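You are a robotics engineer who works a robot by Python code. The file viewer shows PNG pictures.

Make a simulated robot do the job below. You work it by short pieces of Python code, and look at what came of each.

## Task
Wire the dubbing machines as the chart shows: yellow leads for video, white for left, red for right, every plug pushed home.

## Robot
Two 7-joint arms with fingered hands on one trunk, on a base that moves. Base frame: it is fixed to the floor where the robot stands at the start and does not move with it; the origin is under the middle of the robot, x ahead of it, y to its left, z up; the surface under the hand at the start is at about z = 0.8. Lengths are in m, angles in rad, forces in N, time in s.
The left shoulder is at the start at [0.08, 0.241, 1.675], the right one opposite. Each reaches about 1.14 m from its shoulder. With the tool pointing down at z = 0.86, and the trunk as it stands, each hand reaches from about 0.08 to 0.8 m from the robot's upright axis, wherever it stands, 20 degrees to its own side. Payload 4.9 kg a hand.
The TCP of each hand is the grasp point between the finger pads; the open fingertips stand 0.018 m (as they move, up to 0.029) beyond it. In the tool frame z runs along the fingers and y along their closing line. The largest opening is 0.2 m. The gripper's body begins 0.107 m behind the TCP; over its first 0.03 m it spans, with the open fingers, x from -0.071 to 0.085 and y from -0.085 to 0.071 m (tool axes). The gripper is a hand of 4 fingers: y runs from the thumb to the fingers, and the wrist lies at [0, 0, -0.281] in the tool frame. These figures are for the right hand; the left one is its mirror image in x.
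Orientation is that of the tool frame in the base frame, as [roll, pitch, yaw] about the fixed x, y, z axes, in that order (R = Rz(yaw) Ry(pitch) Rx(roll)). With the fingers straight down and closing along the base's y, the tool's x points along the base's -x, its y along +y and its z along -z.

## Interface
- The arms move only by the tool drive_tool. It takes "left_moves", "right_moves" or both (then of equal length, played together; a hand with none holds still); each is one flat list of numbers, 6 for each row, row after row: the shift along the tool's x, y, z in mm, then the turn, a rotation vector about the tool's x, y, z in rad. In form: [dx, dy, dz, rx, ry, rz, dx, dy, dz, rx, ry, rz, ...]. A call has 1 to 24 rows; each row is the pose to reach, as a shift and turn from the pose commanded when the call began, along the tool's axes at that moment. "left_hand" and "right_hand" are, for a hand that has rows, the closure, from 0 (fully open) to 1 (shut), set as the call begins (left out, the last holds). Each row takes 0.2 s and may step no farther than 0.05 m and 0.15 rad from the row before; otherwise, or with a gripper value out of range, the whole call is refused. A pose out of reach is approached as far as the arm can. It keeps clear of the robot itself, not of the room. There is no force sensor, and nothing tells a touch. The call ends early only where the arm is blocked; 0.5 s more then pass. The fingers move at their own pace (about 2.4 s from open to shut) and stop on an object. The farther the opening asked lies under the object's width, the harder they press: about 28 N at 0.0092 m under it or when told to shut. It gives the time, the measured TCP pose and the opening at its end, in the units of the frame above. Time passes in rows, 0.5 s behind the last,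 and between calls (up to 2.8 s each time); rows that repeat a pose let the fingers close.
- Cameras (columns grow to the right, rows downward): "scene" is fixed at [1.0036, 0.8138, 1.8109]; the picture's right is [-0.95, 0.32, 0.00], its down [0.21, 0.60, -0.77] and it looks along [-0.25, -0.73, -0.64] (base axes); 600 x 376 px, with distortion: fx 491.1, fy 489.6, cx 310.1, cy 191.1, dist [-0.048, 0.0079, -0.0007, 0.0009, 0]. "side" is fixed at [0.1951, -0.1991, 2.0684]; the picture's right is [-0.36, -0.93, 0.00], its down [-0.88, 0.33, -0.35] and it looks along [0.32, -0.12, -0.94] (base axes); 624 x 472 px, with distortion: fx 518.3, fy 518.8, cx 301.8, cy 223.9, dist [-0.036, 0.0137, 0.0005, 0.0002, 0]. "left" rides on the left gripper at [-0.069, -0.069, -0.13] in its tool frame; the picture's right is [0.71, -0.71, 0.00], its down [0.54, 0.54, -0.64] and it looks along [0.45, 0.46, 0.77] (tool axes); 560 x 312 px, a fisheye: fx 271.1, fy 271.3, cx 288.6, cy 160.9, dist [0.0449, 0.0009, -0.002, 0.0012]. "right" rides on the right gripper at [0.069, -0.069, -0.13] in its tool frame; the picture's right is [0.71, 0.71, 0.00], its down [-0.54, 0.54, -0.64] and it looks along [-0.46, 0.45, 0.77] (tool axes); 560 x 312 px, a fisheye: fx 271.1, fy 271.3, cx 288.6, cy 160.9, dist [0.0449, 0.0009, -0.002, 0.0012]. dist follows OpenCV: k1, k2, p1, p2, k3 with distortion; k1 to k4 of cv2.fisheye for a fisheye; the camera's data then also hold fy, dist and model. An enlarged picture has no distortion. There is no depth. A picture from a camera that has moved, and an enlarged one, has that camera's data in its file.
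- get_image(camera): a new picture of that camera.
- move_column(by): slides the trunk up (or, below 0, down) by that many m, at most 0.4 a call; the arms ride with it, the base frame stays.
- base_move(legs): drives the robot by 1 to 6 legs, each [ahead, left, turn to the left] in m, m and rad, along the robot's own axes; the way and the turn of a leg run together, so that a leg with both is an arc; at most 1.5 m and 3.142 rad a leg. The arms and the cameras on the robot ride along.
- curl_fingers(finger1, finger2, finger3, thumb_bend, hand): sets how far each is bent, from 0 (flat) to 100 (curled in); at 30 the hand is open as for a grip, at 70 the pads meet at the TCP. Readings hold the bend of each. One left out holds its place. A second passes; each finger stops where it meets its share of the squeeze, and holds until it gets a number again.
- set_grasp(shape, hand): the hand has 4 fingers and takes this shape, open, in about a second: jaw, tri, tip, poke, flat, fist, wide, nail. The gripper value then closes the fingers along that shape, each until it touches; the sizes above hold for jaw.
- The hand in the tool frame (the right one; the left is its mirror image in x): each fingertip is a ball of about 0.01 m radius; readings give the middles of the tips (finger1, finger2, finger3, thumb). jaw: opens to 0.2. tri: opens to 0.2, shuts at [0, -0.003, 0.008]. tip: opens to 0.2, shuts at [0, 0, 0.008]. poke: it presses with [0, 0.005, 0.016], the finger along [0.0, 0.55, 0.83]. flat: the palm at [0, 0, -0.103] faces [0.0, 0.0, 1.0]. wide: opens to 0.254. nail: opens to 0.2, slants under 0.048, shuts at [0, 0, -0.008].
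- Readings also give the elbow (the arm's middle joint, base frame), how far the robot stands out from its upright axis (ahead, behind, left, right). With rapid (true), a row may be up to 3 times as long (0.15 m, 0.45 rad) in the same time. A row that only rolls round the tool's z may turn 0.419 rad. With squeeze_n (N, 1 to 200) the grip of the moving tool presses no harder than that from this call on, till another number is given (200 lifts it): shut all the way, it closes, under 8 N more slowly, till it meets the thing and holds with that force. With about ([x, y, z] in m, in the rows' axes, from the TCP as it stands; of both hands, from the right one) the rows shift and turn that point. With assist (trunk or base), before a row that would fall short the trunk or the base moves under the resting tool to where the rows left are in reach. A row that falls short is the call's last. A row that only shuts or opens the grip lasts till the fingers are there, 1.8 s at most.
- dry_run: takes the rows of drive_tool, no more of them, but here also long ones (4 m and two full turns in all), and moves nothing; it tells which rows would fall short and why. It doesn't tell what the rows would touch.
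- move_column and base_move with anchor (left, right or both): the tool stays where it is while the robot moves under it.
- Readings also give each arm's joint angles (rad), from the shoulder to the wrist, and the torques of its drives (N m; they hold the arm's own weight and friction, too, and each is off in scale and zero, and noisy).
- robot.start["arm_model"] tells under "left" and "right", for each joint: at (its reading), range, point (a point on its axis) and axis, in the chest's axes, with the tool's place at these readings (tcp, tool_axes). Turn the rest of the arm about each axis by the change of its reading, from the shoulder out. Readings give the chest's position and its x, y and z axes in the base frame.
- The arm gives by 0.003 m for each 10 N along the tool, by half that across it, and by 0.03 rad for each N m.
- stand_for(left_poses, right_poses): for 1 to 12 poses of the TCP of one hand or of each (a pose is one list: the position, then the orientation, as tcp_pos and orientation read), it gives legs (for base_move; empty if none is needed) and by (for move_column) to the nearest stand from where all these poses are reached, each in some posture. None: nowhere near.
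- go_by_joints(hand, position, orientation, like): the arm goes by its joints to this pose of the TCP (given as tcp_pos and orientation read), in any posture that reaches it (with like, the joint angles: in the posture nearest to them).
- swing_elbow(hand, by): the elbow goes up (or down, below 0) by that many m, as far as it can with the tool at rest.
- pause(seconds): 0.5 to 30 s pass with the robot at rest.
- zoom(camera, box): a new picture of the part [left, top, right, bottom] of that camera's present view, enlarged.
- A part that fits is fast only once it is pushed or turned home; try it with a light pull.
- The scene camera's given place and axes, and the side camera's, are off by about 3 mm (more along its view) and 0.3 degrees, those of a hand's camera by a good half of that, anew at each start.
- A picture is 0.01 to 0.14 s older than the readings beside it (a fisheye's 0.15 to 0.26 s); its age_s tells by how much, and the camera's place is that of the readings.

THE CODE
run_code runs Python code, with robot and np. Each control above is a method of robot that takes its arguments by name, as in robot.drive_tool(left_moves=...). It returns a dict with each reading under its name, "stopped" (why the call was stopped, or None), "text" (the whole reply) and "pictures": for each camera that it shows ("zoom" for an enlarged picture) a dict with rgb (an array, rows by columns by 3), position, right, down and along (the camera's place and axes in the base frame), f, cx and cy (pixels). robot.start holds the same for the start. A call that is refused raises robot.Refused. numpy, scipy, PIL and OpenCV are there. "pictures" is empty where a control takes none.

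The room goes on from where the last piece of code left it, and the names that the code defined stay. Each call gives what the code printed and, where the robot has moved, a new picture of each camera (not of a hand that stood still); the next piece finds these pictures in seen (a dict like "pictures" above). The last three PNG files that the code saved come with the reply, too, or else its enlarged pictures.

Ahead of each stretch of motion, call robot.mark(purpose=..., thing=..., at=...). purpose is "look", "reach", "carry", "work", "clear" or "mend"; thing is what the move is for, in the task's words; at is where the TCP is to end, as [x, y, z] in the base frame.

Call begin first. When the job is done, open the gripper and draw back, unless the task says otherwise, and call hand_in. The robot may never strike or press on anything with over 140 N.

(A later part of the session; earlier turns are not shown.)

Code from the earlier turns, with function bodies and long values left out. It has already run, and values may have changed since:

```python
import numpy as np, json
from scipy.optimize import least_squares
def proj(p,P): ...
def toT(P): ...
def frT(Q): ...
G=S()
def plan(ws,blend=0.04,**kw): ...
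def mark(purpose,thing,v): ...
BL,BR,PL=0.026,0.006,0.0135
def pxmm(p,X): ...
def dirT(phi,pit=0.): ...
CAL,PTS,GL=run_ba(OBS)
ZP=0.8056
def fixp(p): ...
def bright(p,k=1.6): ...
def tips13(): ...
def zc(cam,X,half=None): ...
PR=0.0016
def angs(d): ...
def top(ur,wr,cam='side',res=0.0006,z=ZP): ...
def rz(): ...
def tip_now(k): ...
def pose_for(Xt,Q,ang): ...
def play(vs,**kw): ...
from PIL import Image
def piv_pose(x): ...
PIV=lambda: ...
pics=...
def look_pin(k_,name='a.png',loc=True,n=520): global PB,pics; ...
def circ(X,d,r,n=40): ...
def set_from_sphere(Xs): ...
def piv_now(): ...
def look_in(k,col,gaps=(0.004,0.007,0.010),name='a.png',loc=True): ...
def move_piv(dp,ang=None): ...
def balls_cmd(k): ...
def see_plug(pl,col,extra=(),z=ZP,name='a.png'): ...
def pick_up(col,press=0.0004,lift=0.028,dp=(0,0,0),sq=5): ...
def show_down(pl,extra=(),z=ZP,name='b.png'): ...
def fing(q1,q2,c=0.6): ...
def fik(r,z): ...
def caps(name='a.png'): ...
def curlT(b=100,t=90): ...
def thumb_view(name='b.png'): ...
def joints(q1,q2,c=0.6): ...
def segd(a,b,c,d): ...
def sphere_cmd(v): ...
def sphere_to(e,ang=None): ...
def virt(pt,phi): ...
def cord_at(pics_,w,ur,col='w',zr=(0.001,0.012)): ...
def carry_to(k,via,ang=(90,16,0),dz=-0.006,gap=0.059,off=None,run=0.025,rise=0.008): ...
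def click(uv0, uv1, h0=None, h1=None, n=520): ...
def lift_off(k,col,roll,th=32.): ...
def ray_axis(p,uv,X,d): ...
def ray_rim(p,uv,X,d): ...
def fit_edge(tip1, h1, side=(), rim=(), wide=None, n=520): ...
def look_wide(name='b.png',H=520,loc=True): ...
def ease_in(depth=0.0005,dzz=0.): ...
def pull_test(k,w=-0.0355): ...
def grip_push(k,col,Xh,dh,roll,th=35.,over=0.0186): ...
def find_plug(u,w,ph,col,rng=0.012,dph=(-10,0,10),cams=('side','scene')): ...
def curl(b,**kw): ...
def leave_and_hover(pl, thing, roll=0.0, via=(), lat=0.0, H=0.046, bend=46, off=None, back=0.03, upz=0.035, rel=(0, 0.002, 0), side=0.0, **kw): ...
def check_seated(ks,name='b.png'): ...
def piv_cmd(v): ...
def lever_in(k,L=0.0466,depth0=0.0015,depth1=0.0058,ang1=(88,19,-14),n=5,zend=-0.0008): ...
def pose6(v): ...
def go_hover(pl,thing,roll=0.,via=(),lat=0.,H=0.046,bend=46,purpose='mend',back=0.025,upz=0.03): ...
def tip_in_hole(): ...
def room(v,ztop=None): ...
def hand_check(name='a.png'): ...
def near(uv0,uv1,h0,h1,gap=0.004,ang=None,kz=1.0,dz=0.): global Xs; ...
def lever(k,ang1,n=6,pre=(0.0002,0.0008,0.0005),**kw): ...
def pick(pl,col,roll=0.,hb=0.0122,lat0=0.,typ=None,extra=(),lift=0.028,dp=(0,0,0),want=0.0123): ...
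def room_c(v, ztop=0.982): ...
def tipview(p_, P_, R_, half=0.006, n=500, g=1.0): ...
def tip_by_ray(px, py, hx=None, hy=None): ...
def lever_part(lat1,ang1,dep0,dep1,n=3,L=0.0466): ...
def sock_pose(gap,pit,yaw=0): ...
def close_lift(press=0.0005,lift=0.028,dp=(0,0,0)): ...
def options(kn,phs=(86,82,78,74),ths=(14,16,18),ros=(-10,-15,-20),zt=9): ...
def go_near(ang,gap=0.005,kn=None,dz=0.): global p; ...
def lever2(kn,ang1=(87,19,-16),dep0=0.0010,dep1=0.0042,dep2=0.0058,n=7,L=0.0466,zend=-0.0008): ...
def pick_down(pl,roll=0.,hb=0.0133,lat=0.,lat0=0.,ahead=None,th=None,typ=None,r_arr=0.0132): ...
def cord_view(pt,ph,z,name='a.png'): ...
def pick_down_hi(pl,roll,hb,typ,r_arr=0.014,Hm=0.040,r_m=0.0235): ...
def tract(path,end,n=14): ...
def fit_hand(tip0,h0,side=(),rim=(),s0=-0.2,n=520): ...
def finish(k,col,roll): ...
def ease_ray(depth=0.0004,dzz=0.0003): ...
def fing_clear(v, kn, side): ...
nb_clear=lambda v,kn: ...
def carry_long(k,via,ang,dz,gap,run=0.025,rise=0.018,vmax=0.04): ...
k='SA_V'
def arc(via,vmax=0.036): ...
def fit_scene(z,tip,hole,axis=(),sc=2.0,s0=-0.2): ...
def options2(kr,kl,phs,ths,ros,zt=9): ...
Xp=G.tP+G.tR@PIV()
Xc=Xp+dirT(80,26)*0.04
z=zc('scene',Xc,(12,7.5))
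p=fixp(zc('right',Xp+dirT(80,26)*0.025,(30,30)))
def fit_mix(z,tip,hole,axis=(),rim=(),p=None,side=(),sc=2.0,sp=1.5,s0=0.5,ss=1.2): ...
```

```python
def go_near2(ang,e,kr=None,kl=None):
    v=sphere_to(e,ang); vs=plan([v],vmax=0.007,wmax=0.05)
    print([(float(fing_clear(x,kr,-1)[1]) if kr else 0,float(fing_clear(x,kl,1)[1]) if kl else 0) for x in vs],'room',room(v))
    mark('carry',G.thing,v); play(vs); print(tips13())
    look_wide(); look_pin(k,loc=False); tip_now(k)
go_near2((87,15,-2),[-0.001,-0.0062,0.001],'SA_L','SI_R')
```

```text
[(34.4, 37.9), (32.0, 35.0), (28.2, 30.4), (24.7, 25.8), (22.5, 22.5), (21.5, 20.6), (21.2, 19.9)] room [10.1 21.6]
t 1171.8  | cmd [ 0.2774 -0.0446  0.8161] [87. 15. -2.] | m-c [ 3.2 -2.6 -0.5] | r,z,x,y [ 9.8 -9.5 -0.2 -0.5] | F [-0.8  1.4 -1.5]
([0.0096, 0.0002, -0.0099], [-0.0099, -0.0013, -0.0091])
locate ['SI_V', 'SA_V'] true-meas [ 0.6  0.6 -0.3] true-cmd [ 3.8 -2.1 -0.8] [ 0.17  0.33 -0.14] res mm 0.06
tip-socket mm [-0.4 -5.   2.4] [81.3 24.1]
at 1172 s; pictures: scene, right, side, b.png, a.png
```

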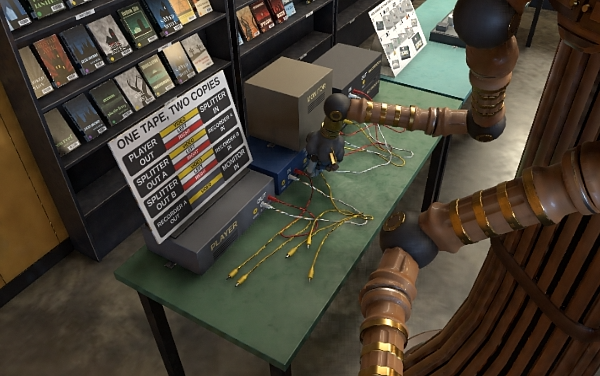

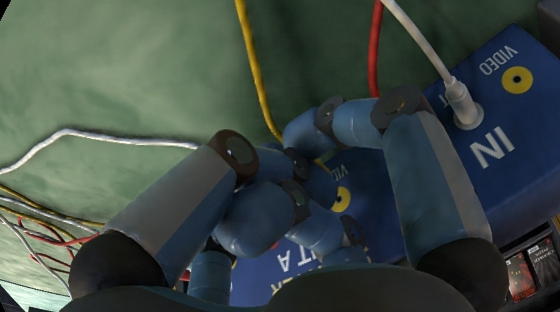

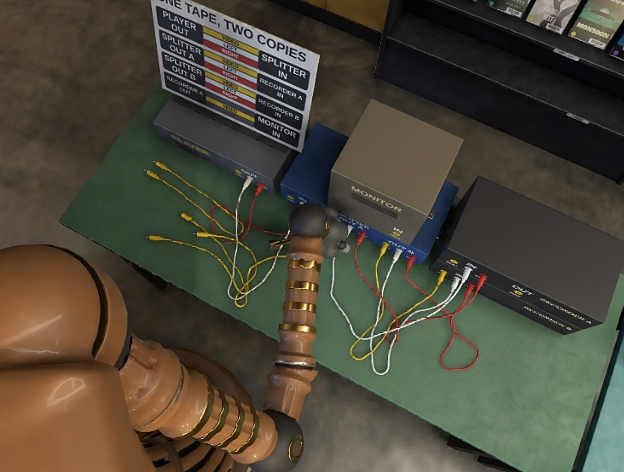

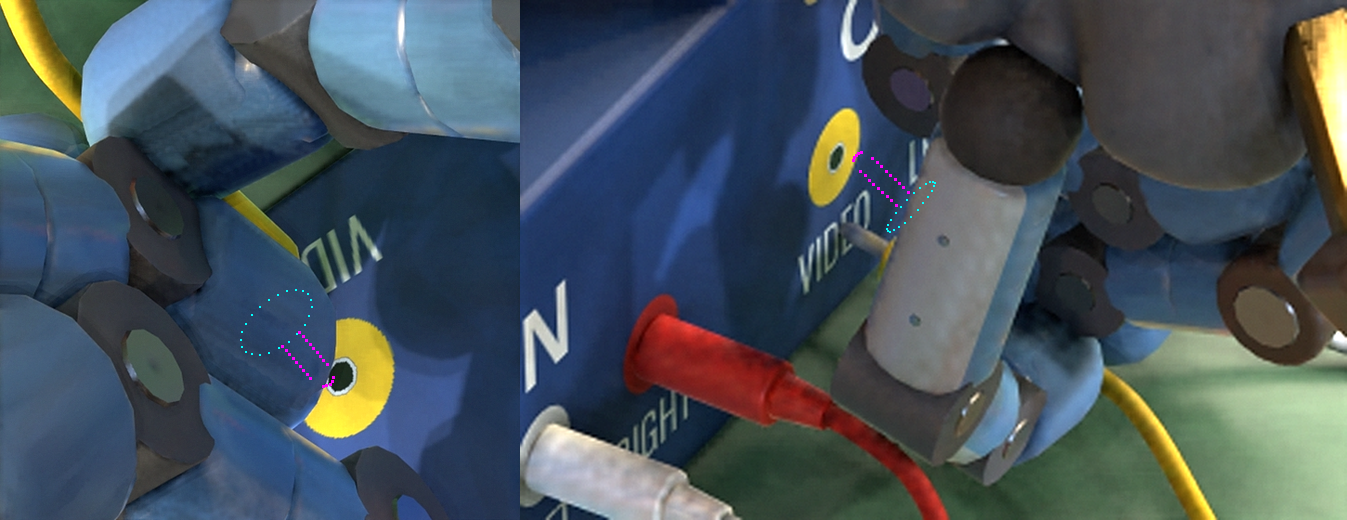

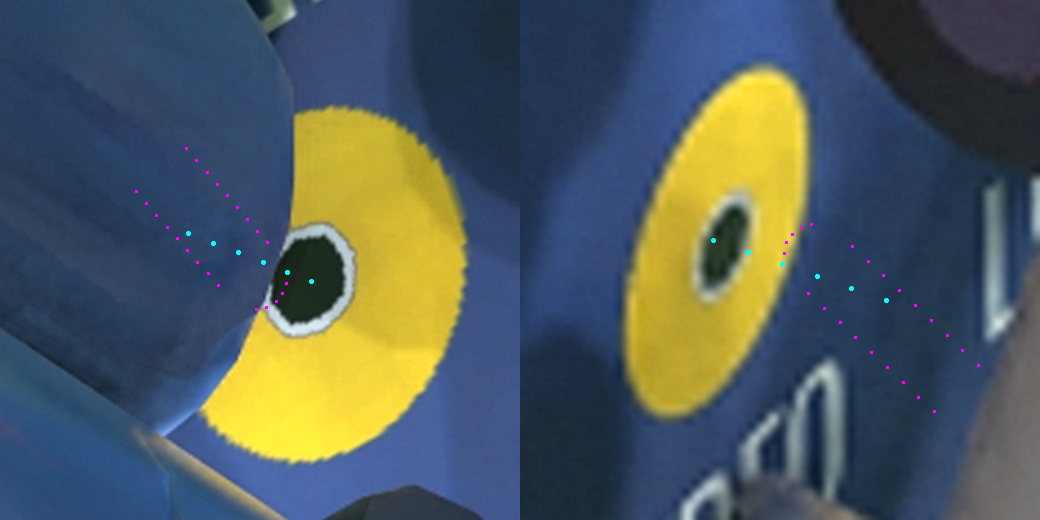

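```python
def fit_wide(tip,hole,axis=(),rim=(),side=(),rim0=(),tip0=None,s0=2.5,ss=1.0):
    # clicks in look_wide's picture (scene half: tip, hole, axis, rim; hand half: side, rim0, tip0)
    p0,z=G.wide; s=p0['rgb'].shape[0]/520; s1=z['rgb'].shape[0]/520
    f=lambda a:(np.array(a,float)-[520,0])*s1-0.5; g=lambda a:np.array(a,float)*s-0.5
    dh=f(hole)-proj(z,frT(PTS[k]))[0] if hole is not None else 0; out_=[]
    def res(y):
        Xt,dt=piv_pose(y); X=G.tP+G.tR@Xt; d=G.tR@dt; Sp=X+d*(BL/2+PL-PR); out=[]
        if tip is not None: out+=list((proj(z,Sp)[0]-f(tip)+dh)/pxmm(z,Sp)/0.3)
        if tip0 is not None: out+=list((proj(p0,Sp)[0]-g(tip0))/pxmm(p0,Sp)/0.25)
        out+=[ray_axis(z,f(a)-dh,X,d)*1000/0.35 for a in axis]+[ray_rim(z,f(a)-dh,X,d)*1000/0.4 for a in rim]
        out+=[(ray_axis(p0,g(a),X,d)-BR)*1000/0.2 for a in side]+[ray_rim(p0,g(a),X,d)*1000/0.25 for a in rim0]
        return np.r_[out,(y[0]-s0)/ss,y[1]/30,y[2]/30,y[3]/0.5,y[4]/0.7]
    r=min((least_squares(res,np.array([s0,a,b_,0,0.])) for a,b_ in((10,-10),(-8,-8),(0,3))),key=lambda r:r.cost)
    G.x=r.x; G.Xt,G.dt=piv_pose(G.x); G.off=G.t-G.c; G.e_s=toT(G.tP+G.tR@(G.Xt+G.dt*(BL/2+PL-PR)))-PTS[k]
    print('fit',np.round(r.x,1),'res',np.round(r.fun[:-5],1),'sphere-socket',np.round(G.e_s*1000,1),'world',angs(G.tR@G.dt),'pivot',np.round(piv_now()*1000,1))
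G.xm=rz()[2]; G.zp=rz()[1]+0.0075
fit_wide((848,229),(836,158),axis=[(875,246)],rim=[(884,252)],side=[(245,200),(280,228)],rim0=[(298,250)])
look_wide(loc=False)
```

```text
fit [  4.  -14.1  -6.6  -0.7  -0.9] res [-0.1 -0.7  1.9  0.2 -1.5 -1.4  1.7] sphere-socket [  1.8  -1.3 -16.2] world [80.8  1.4] pivot [ -6.9 -50.7 -18.3]
at 1172 s; pictures: b.png
```

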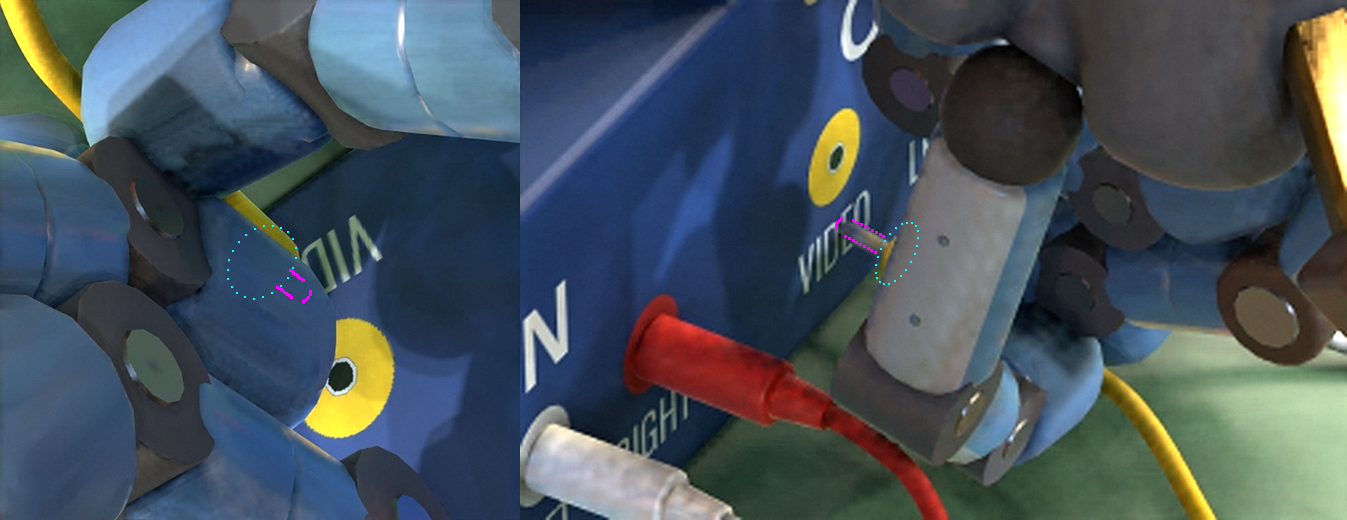

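```python
a=G.c.copy(); a[:3]+=[-0.0005,-0.0035,0.001]; b=G.c.copy(); b[:3]+=[-0.001,-0.004,0.0095]
mark('carry',G.thing,b); play([a,(a+b)/2,b,b]); print(tips13())
look_wide(); look_pin(k,loc=False)
```

```text
t 1172.9  | cmd [ 0.2764 -0.0486  0.8256] [87. 15. -2.] | m-c [ 1.4 -1.  -1.8] | r,z,x,y [10.4 -9.2  0.1 -0.2] | F [ 0.3 -0.5  0.7]
([0.0105, 0.0, -0.0094], [-0.0102, -0.0003, -0.0089])
locate ['SI_V', 'SA_V'] true-meas [ 1.6  0.1 -1.5] true-cmd [ 3.1 -0.9 -3.2] [ 0.19  0.26 -0.02] res mm 0.18
at 1173 s; pictures: scene, right, side, b.png, a.png
```

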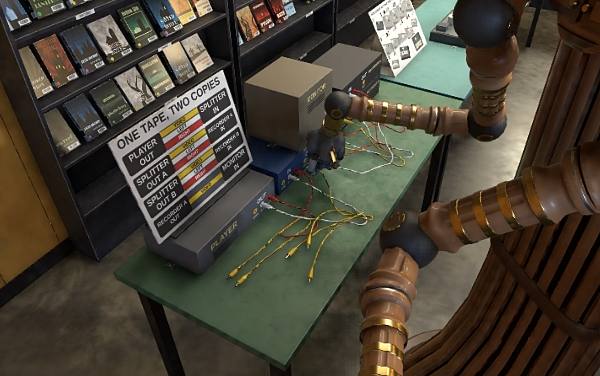

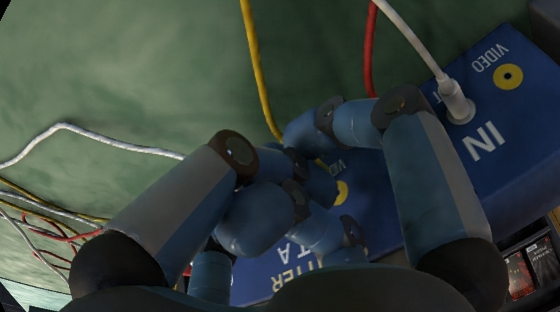

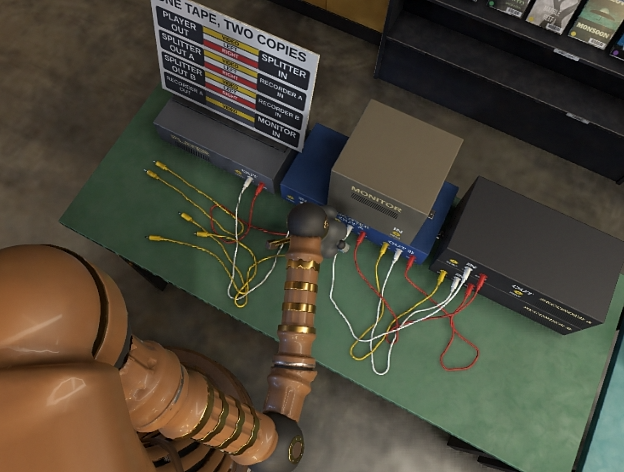

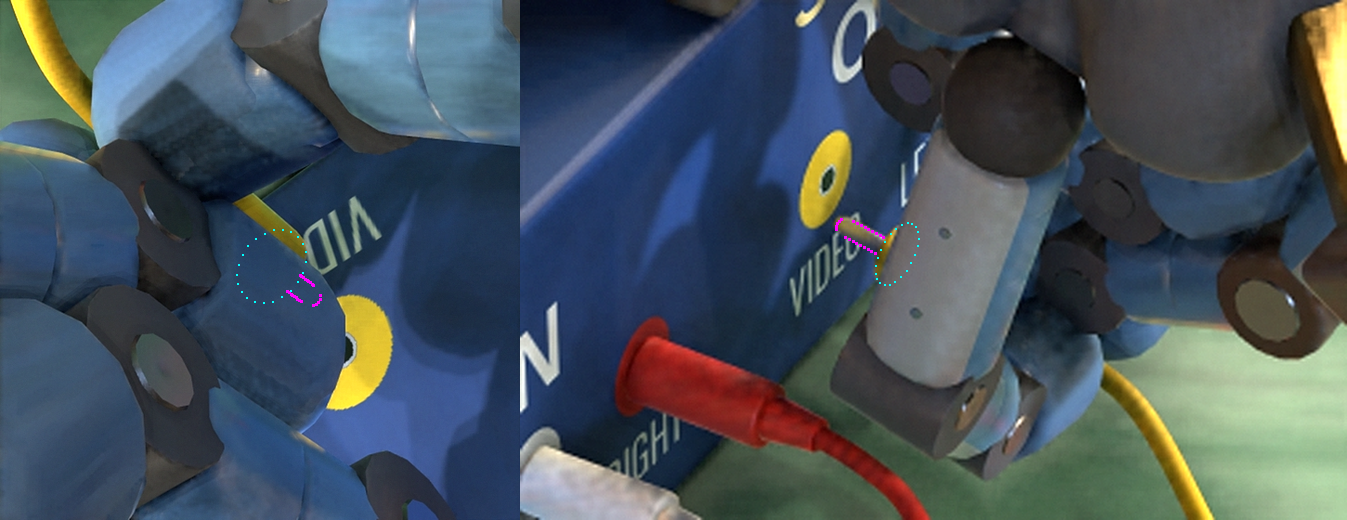

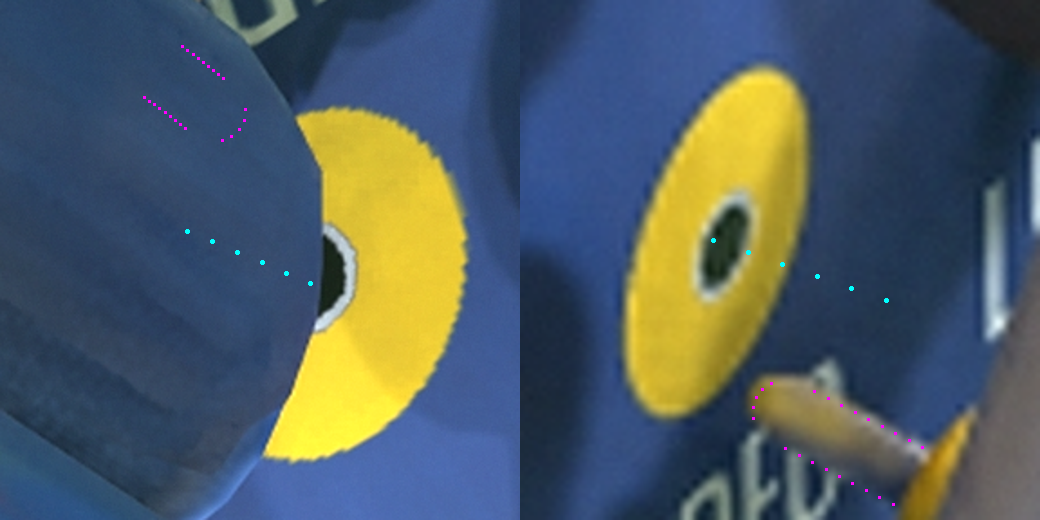

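```python
G.xm=rz()[2]; G.zp=rz()[1]+0.0075
fit_wide((846,227),(828,179),axis=[(875,243)],rim=[(884,250)],side=[(255,201),(285,223)],rim0=[(306,248)],s0=3.5)
v=sphere_to([0,-0.0042,-0.001]); mark('carry',G.thing,v); play(plan([v],vmax=0.004)); print(tips13())
look_wide(); look_pin(k,loc=False); tip_now(k)
```

```text
fit [  4.2 -13.2  -7.   -0.6  -0.4] res [ 0.4 -0.1  0.4  0.3 -1.4  0.4  0.1] sphere-socket [ 0.  -3.8 -9.2] world [80.4  2.2] pivot [ -8.9 -53.5 -11.6]
t 1174.3  | cmd [ 0.2763 -0.049   0.8338] [87. 15. -2.] | m-c [ 3.4 -1.1 -1.1] | r,z,x,y [10.4 -9.2  0.1 -0.2] | F [0.4 0.1 0. ]
([0.0105, 0.0, -0.0094], [-0.0102, -0.0003, -0.0089])
locate ['SI_V', 'SA_V'] true-meas [ 0.6 -0.7 -1.3] true-cmd [ 4.  -1.8 -2.3] [0.2  0.26 0.  ] res mm 0.11
tip-socket mm [ 1.2 -3.5 -0. ] [80.4  2.2]
at 1174 s; pictures: scene, right, side, b.png, a.png
```

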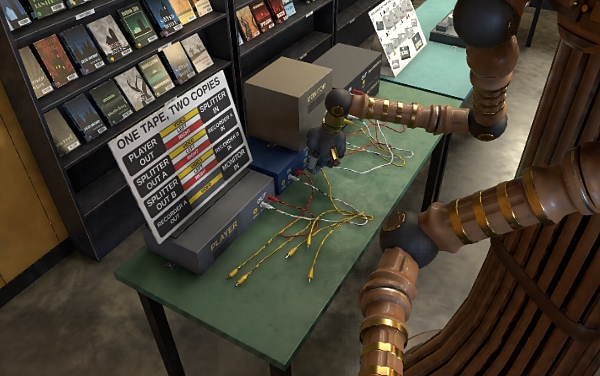

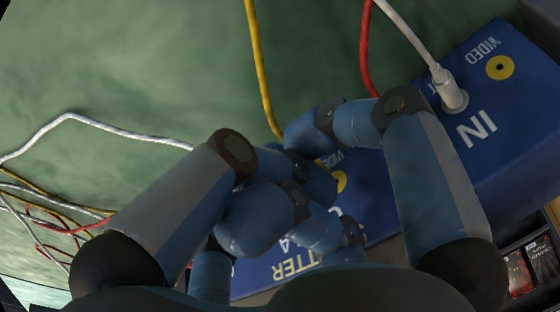

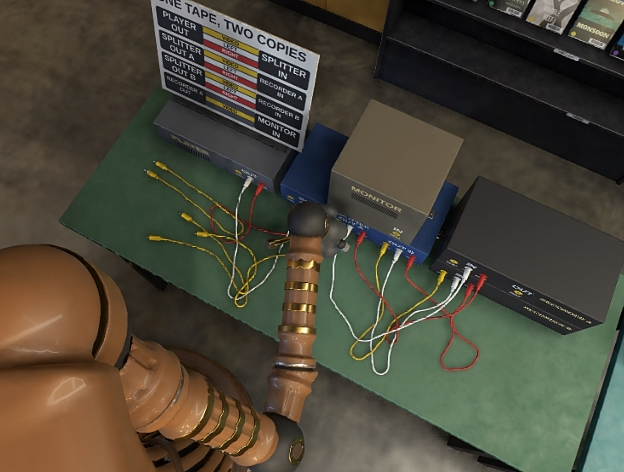

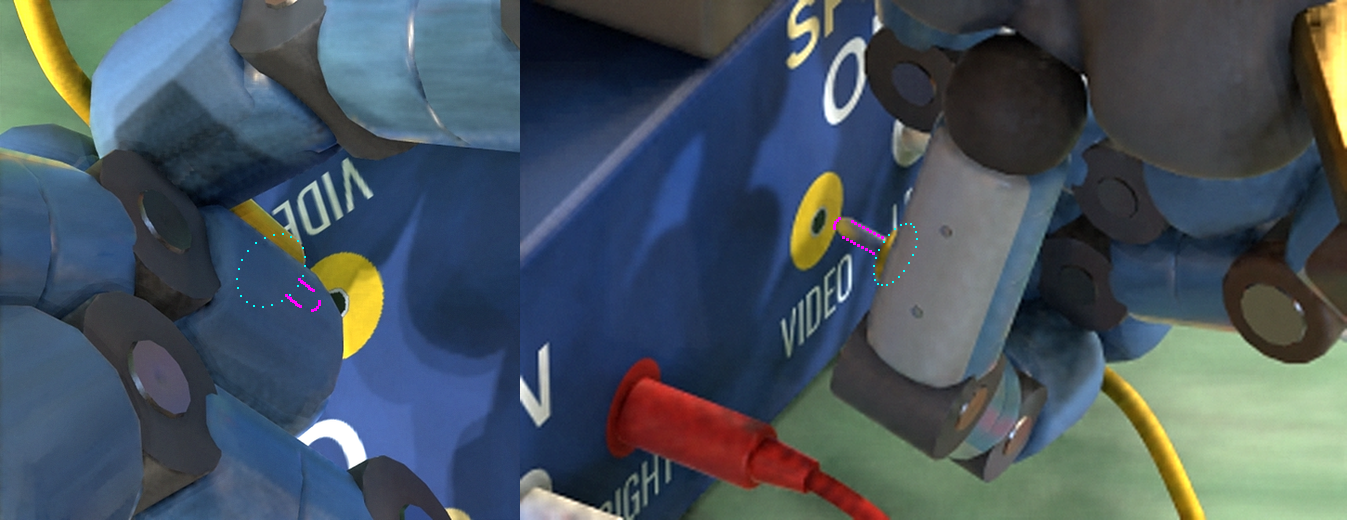

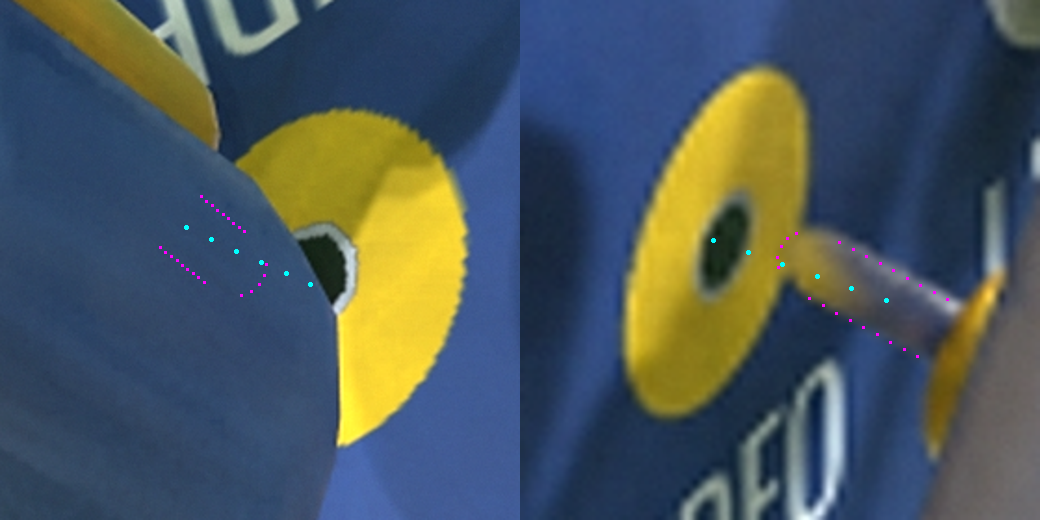

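```python
def fit_pin(tip1,h1,h0=None,axis=(),rim1=(),side=(),rim0=(),tip0=None,s0=0.,ss=1.0,n=520):
    # all clicks in look_pin's picture
    p0,z=pics; S=frT(PTS[k])
    f=lambda a:(np.array(a,float)-[n,0])/PB[1][1]+np.array(PB[1][0][:2])-0.5; g=lambda a:np.array(a,float)/PB[0][1]+np.array(PB[0][0][:2])-0.5
    d1=f(h1)-proj(z,S)[0] if h1 is not None else 0; d0=g(h0)-proj(p0,S)[0] if h0 is not None else 0
    def res(y):
        Xt,dt=piv_pose(y); X=G.tP+G.tR@Xt; d=G.tR@dt; Sp=X+d*(BL/2+PL-PR); out=[]
        if tip1 is not None: out+=list((proj(z,Sp)[0]-f(tip1)+d1)/pxmm(z,Sp)/0.2)
        if tip0 is not None: out+=list((proj(p0,Sp)[0]-g(tip0)+d0)/pxmm(p0,Sp)/0.15)
        out+=[ray_axis(z,f(a)-d1,X,d)*1000/0.3 for a in axis]+[ray_rim(z,f(a)-d1,X,d)*1000/0.3 for a in rim1]
        out+=[(ray_axis(p0,g(a)-d0,X,d)-BR)*1000/0.2 for a in side]+[ray_rim(p0,g(a)-d0,X,d)*1000/0.2 for a in rim0]
        return np.r_[out,(y[0]-s0)/ss,y[1]/30,y[2]/30,y[3]/0.6,y[4]/0.8]
    r=min((least_squares(res,np.array([s0,a,b_,0,0.])) for a,b_ in((10,-8),(-10,-8),(0,3))),key=lambda r:r.cost)
    G.x=r.x; G.Xt,G.dt=piv_pose(G.x); G.off=G.t-G.c; G.e_s=toT(G.tP+G.tR@(G.Xt+G.dt*(BL/2+PL-PR)))-PTS[k]
    print('fit',np.round(r.x,1),'res',np.round(r.fun[:-5],1),'sphere-socket',np.round(G.e_s*1000,1),'world',angs(G.tR@G.dt),'pivot',np.round(piv_now()*1000,1))
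fit_pin((816,260),(725,245),h0=(307,278),axis=[(930,323)],rim1=[(925,420),(950,335),(997,272)],side=[(100,0),(170,58)],rim0=[(212,103),(219,135)],s0=4)
look_pin(k,loc=False)
```

```text
fit [  4.9 -13.2  -7.5  -0.5  -0.5] res [ 0.2 -0.4  0.5  0.1  0.3  0.1 -0.9 -0.5  0.2  0.5] sphere-socket [ 1.4 -4.5 -0.1] world [80.   2.1] pivot [ -8.  -54.8  -2.5]
at 1174 s; pictures: a.png
```

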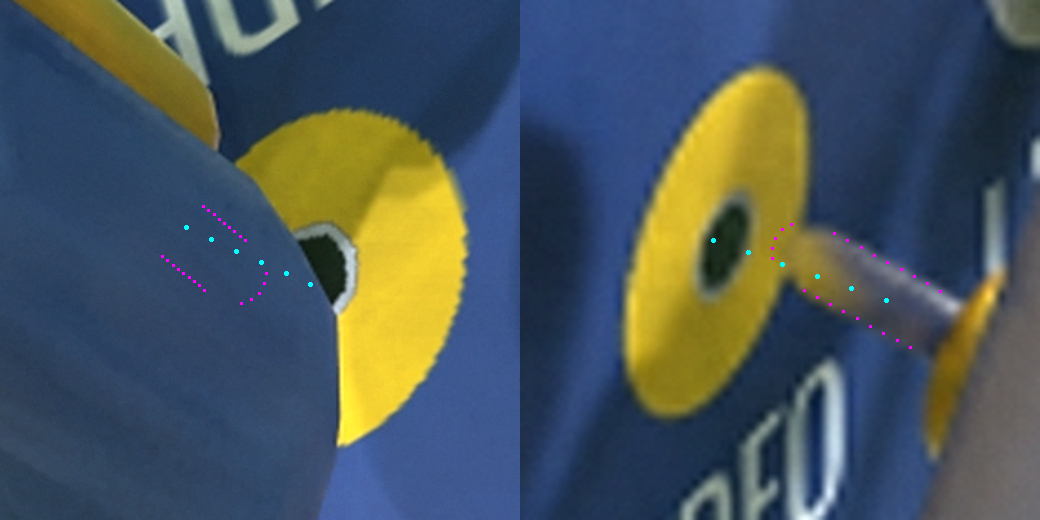

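```python
ease_in(0.0003,dzz=0.0001); print(tips13()); look_pin(k); tip_now(k); print(np.round(piv_now()*1000,1))
```

```text
t 1175.6  | cmd [ 0.2749 -0.0442  0.834 ] [87. 15. -2.] | m-c [ 3.6 -1.5 -0.1] | r,z,x,y [10.4 -9.2  0.1 -0.2] | F [0.3 0.3 0.1]
([0.0105, 0.0, -0.0094], [-0.0102, -0.0003, -0.0089])
locate ['SI_V', 'SA_V'] true-meas [ 0.3  0.4 -1.6] true-cmd [ 3.9 -1.1 -1.6] [ 0.14  0.2  -0.05] res mm 0.12
tip-socket mm [0.2 2.5 0.8] [79.9  2.1]
[ -9.5 -49.3  -1.6]
at 1176 s; pictures: scene, right, side, a.png
```

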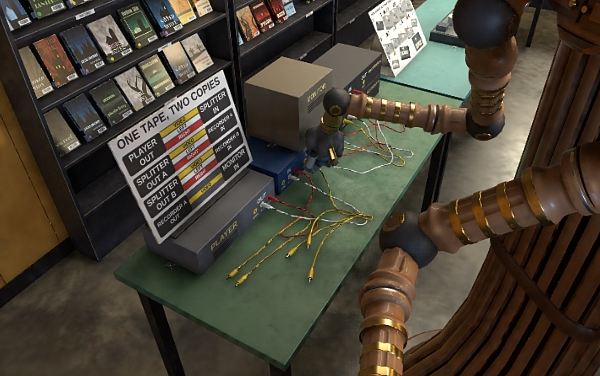

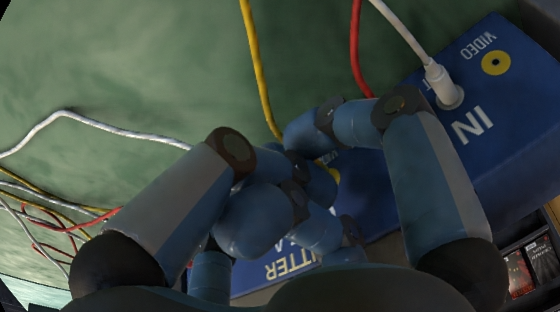

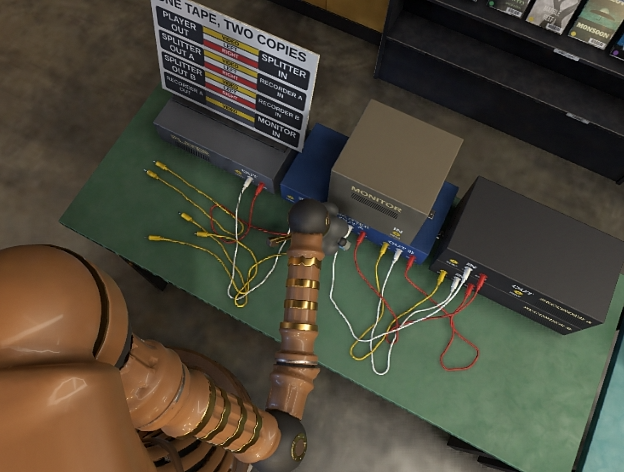

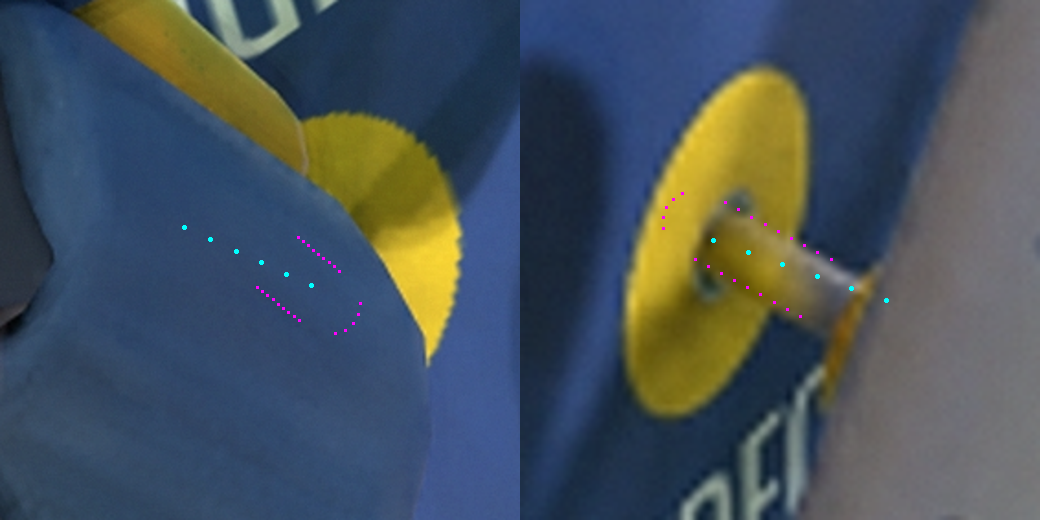

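```python
def lever3(kr,kl,ang1,dep0,dep1,dep2,n,L,zend=-0.0008,uend=0.):
    off=G.t-G.c; off[3:]=0; G.off=off; a0=G.c[3:].copy(); p0=piv_cmd(G.c); vs=[]
    d_=p0[1]+np.sqrt(L*L-p0[0]**2-p0[2]**2); print('pivot',np.round(p0*1000,1),'depth now',round(d_*1000,1))
    for s in np.linspace(0,1,n+1):
        if s==0 and d_>dep0-0.0003: continue
        lat=np.array([p0[0]*(1-s)+uend*s,p0[2]*(1-s)+zend*s]); w=dep0+(dep1-dep0)*s-np.sqrt(L*L-lat@lat)
        vs.append(pose_for(PIV(),PTS[k]+[lat[0],w,lat[1]],a0+(np.array(ang1)-a0)*s)-off)
    e=vs[-1].copy(); e[1]+=dep2-dep1; vs+=[(vs[-1]+e)/2,e]
    print([(float(fing_clear(x,kr,-1)[1]) if kr else 0,float(fing_clear(x,kl,1)[1]) if kl else 0,float(room(x)[0])) for x in vs])
    mark('carry',G.thing,e); play(vs); print(tips13()); look_pin(k); print('pivot',np.round(piv_now()*1000,1))
lever3('SA_L','SI_R',(89,18,-10),0.0012,0.0038,0.0060,4,0.0509)
```

```text
pivot [ -9.5 -49.3  -1.6] depth now 0.6
[(25.6, 24.9, 8.1), (25.7, 25.5, 9.3), (25.6, 26.1, 10.5), (25.3, 26.5, 11.6), (24.9, 26.8, 12.7), (24.3, 26.1, 11.6), (23.7, 25.5, 10.5)]
t 1177.5  | cmd [ 0.2846 -0.0397  0.8348] [ 89.  18. -10.] | m-c [ 3.1 -2.2 -0. ] | r,z,x,y [10.4 -9.5 -0.2 -1. ] | F [ 0.5  2.  -0. ]
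([0.0102, -0.0011, -0.0095], [-0.0106, -0.0009, -0.0095])
locate ['SI_V', 'SA_V'] true-meas [-0.1  0.5 -1.3] true-cmd [ 3.  -1.7 -1.3] [ 0.2   0.24 -0.12] res mm 0.11
pivot [ -0.9 -45.4  -0.5]
at 1177 s; pictures: scene, right, side, a.png
```

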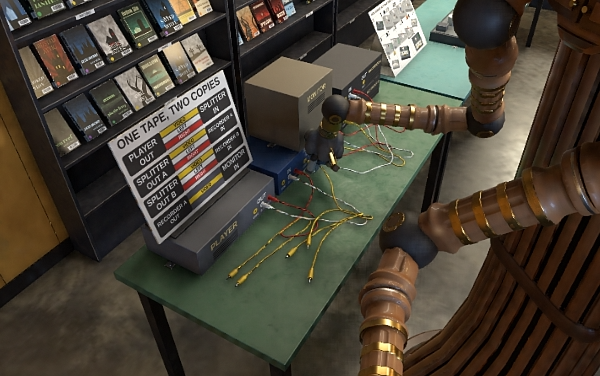

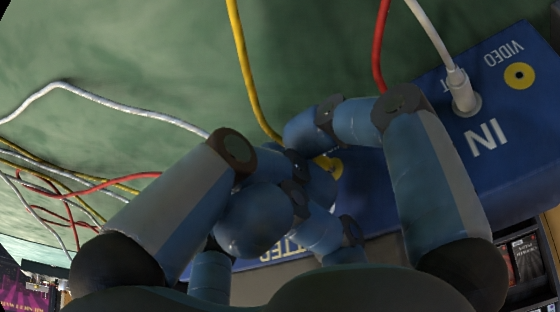

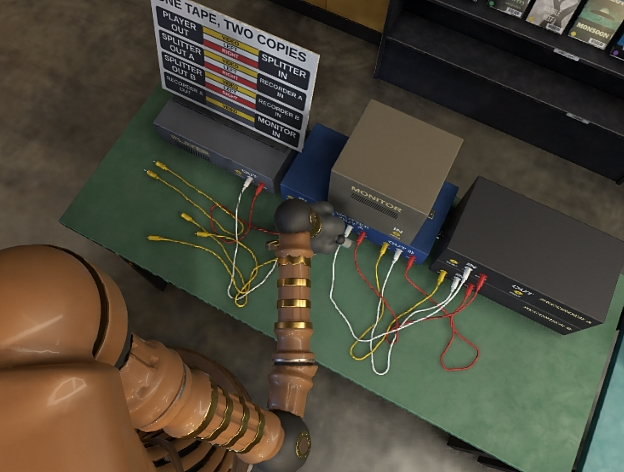

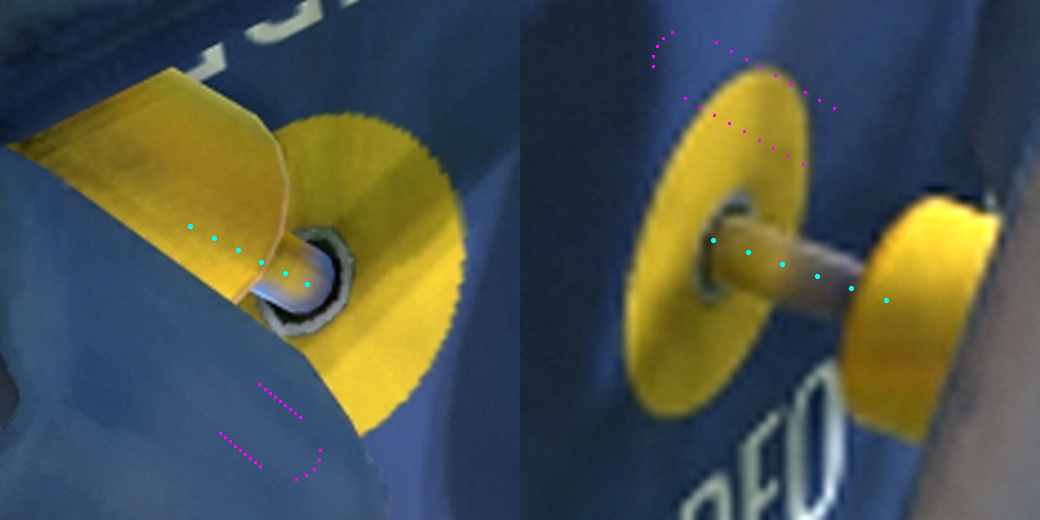

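```python
a=G.c.copy(); a[1]+=0.0010; a[0]+=0.0005; mark('carry',G.thing,a); play([a])
ok=finish(k,'y',-14); print(ok)
```

```text
t 1178.0  | cmd [ 0.2851 -0.0387  0.8348] [ 89.  18. -10.] | m-c [ 3.9 -2.8 -0.9] | r,z,x,y [10.4 -9.5 -0.2 -1. ] | F [ 0.5  1.9 -0.4]
t 1180.3  | cmd [ 0.2841 -0.0413  0.8538] [ 90.  32. -14.] | m-c [ 3.2 -1.3 -1. ] | r,z,x,y [ 9.  -9.8  0.4 -0. ] | F [ 0.2  0.1 -0.2]
curl 65.5 t 1181.6  | cmd [ 0.2841 -0.0413  0.8538] [ 90.  32. -14.] | m-c [ 3.3 -1.3 -1. ] | r,z,x,y [18.3  5.2  0.   0.3] | F [ 0.3 -0.4  0.8]
[[0.0183, 0.0004, 0.0056], [0.0002, -0.0236, -0.0708], [-0.0183, 0.0002, 0.0049], [0.0006, 0.0245, -0.0279]]
locate ['SI_V'] true-meas [-0.  -0.1 -0.2] true-cmd [ 3.3 -1.4 -1.2] [ 0.28 -0.17 -0.1 ] res mm 0.02
gap mm 11.6 pitch 13.5 yaw -0.3 score 0.34
relief in tool [  6.2 -12.1  32.1] tips [-0.0014 -0.0475  0.0195]
grip at [ -0.2 -43.6 -10.9]
t 1183.5  | cmd [ 0.2846 -0.0386  0.8252] [ 89.7  37.  -14. ] | m-c [ 4.5 -2.   0.3] | r,z,x,y [21.8  8.2  0.2  0.7] | F [ 0.3 -0.5 -0.6]
locate ['SI_V', 'SA_V'] true-meas [-1.1  0.5 -1.1] true-cmd [ 3.3 -1.5 -0.9] [ 0.31  0.2  -0.11] res mm 0.11
miss [-0.   0.1  0.2]
curl 70 t 1184.8  | cmd [ 0.2846 -0.0386  0.8252] [ 89.7  37.  -14. ] | m-c [ 4.4 -2.4 -0.1] | r,z,x,y [11.2 10.   0.1 -1. ] | F [0.3 1.2 1.3]
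curl 100 t 1185.7  | cmd [ 0.2846 -0.0386  0.8252] [ 89.7  37.  -14. ] | m-c [ 4.5 -2.  -0.1] | r,z,x,y [10.   8.6  0.4 -0.4] | F [0.1 1.1 0.5]
([0.0103, 0.0005, 0.0086], [-0.0096, -0.0013, 0.0086])
t 1187.4  | cmd [ 0.2836 -0.0254  0.8394] [ 90.  35. -14.] | m-c [ 3.6 -5.3 -2.1] | r,z,x,y [ 9.8  8.9  0.1 -4.4] | F [0.2 9.5 0.9]
([0.0099, -0.0036, 0.009], [-0.0097, -0.0051, 0.0088])
locate ['SI_V', 'SA_V'] true-meas [-0.5 -0.2 -0.1] true-cmd [ 3.1 -5.5 -2.2] [-0.16  0.04  0.1 ] res mm 0.09
balls [ -0.7 -37.6  -1.5]
t 1188.6  | cmd [ 0.2829 -0.0135  0.8431] [ 90.  35. -14.] | m-c [ 4.5 -6.4 -2.6] | r,z,x,y [ 9.5  8.3  0.4 -9. ] | F [-0.1 18.2  3.1]
([0.0099, -0.0091, 0.0082], [-0.0091, -0.0088, 0.0084])
locate ['SI_V', 'SA_V'] true-meas [-0.8 -0.7  0.4] true-cmd [ 3.8 -7.  -2.2] [-0.1  -0.19 -0.04] res mm 0.07
balls [ -0.6 -31.3   0.1]
t 1189.8  | cmd [ 0.285  -0.0317  0.8359] [ 90.  35. -14.] | m-c [ 3.3  0.5 -2.5] | r,z,x,y [10.   8.9  0.3  0.9] | F [-0.  -3.5  1.7]
([0.0102, 0.0006, 0.0086], [-0.0097, 0.0012, 0.0092])
True
at 1190 s; pictures: scene, right, side, a.png
```

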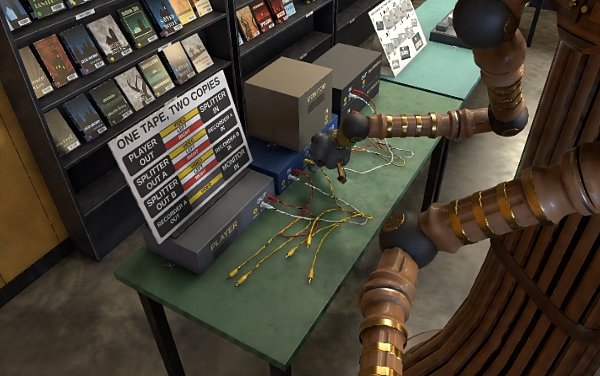

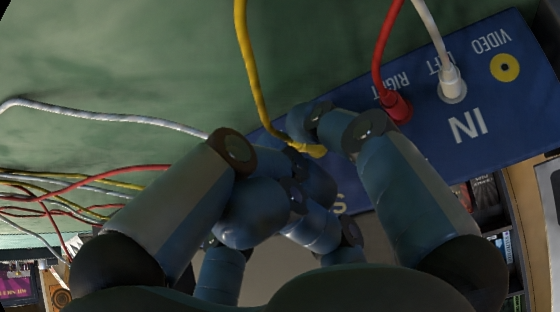

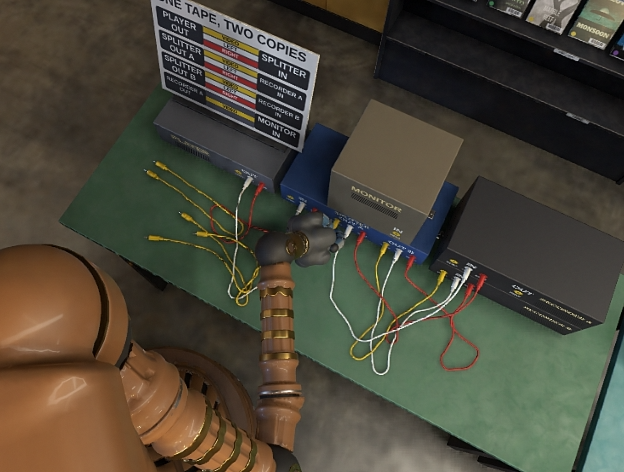

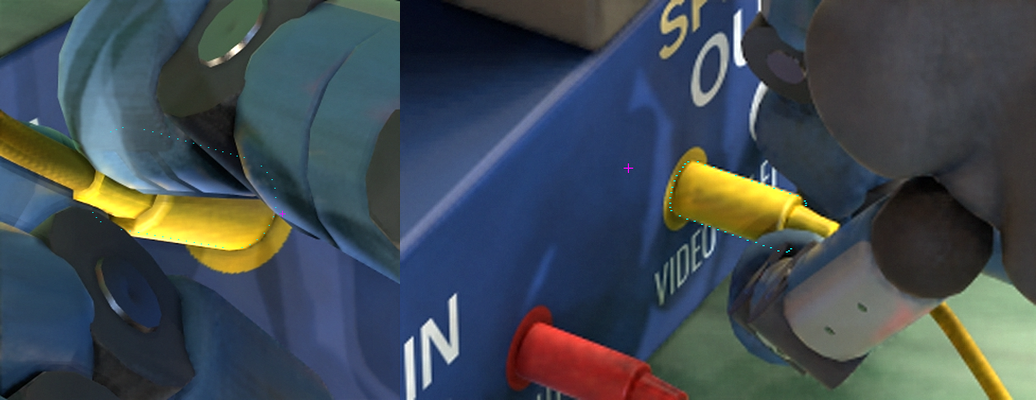

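```python
G.used.add(k)
top((-0.26,0.30),(-0.34,-0.04),cam='side',res=0.0005).save('a.png')
X=frT([0.15,-0.24,ZP+0.005]); Image.fromarray(bright(zc('scene',X,(32,20)),1.4)['rgb']).resize((1200,752),Image.LANCZOS).save('b.png')
Image.fromarray(bright(zc('side',X,(36,27.2)),1.3)['rgb']).resize((1000,756),Image.LANCZOS).save('c.png')
```

```text
at 1190 s; pictures: a.png, b.png, c.png
```

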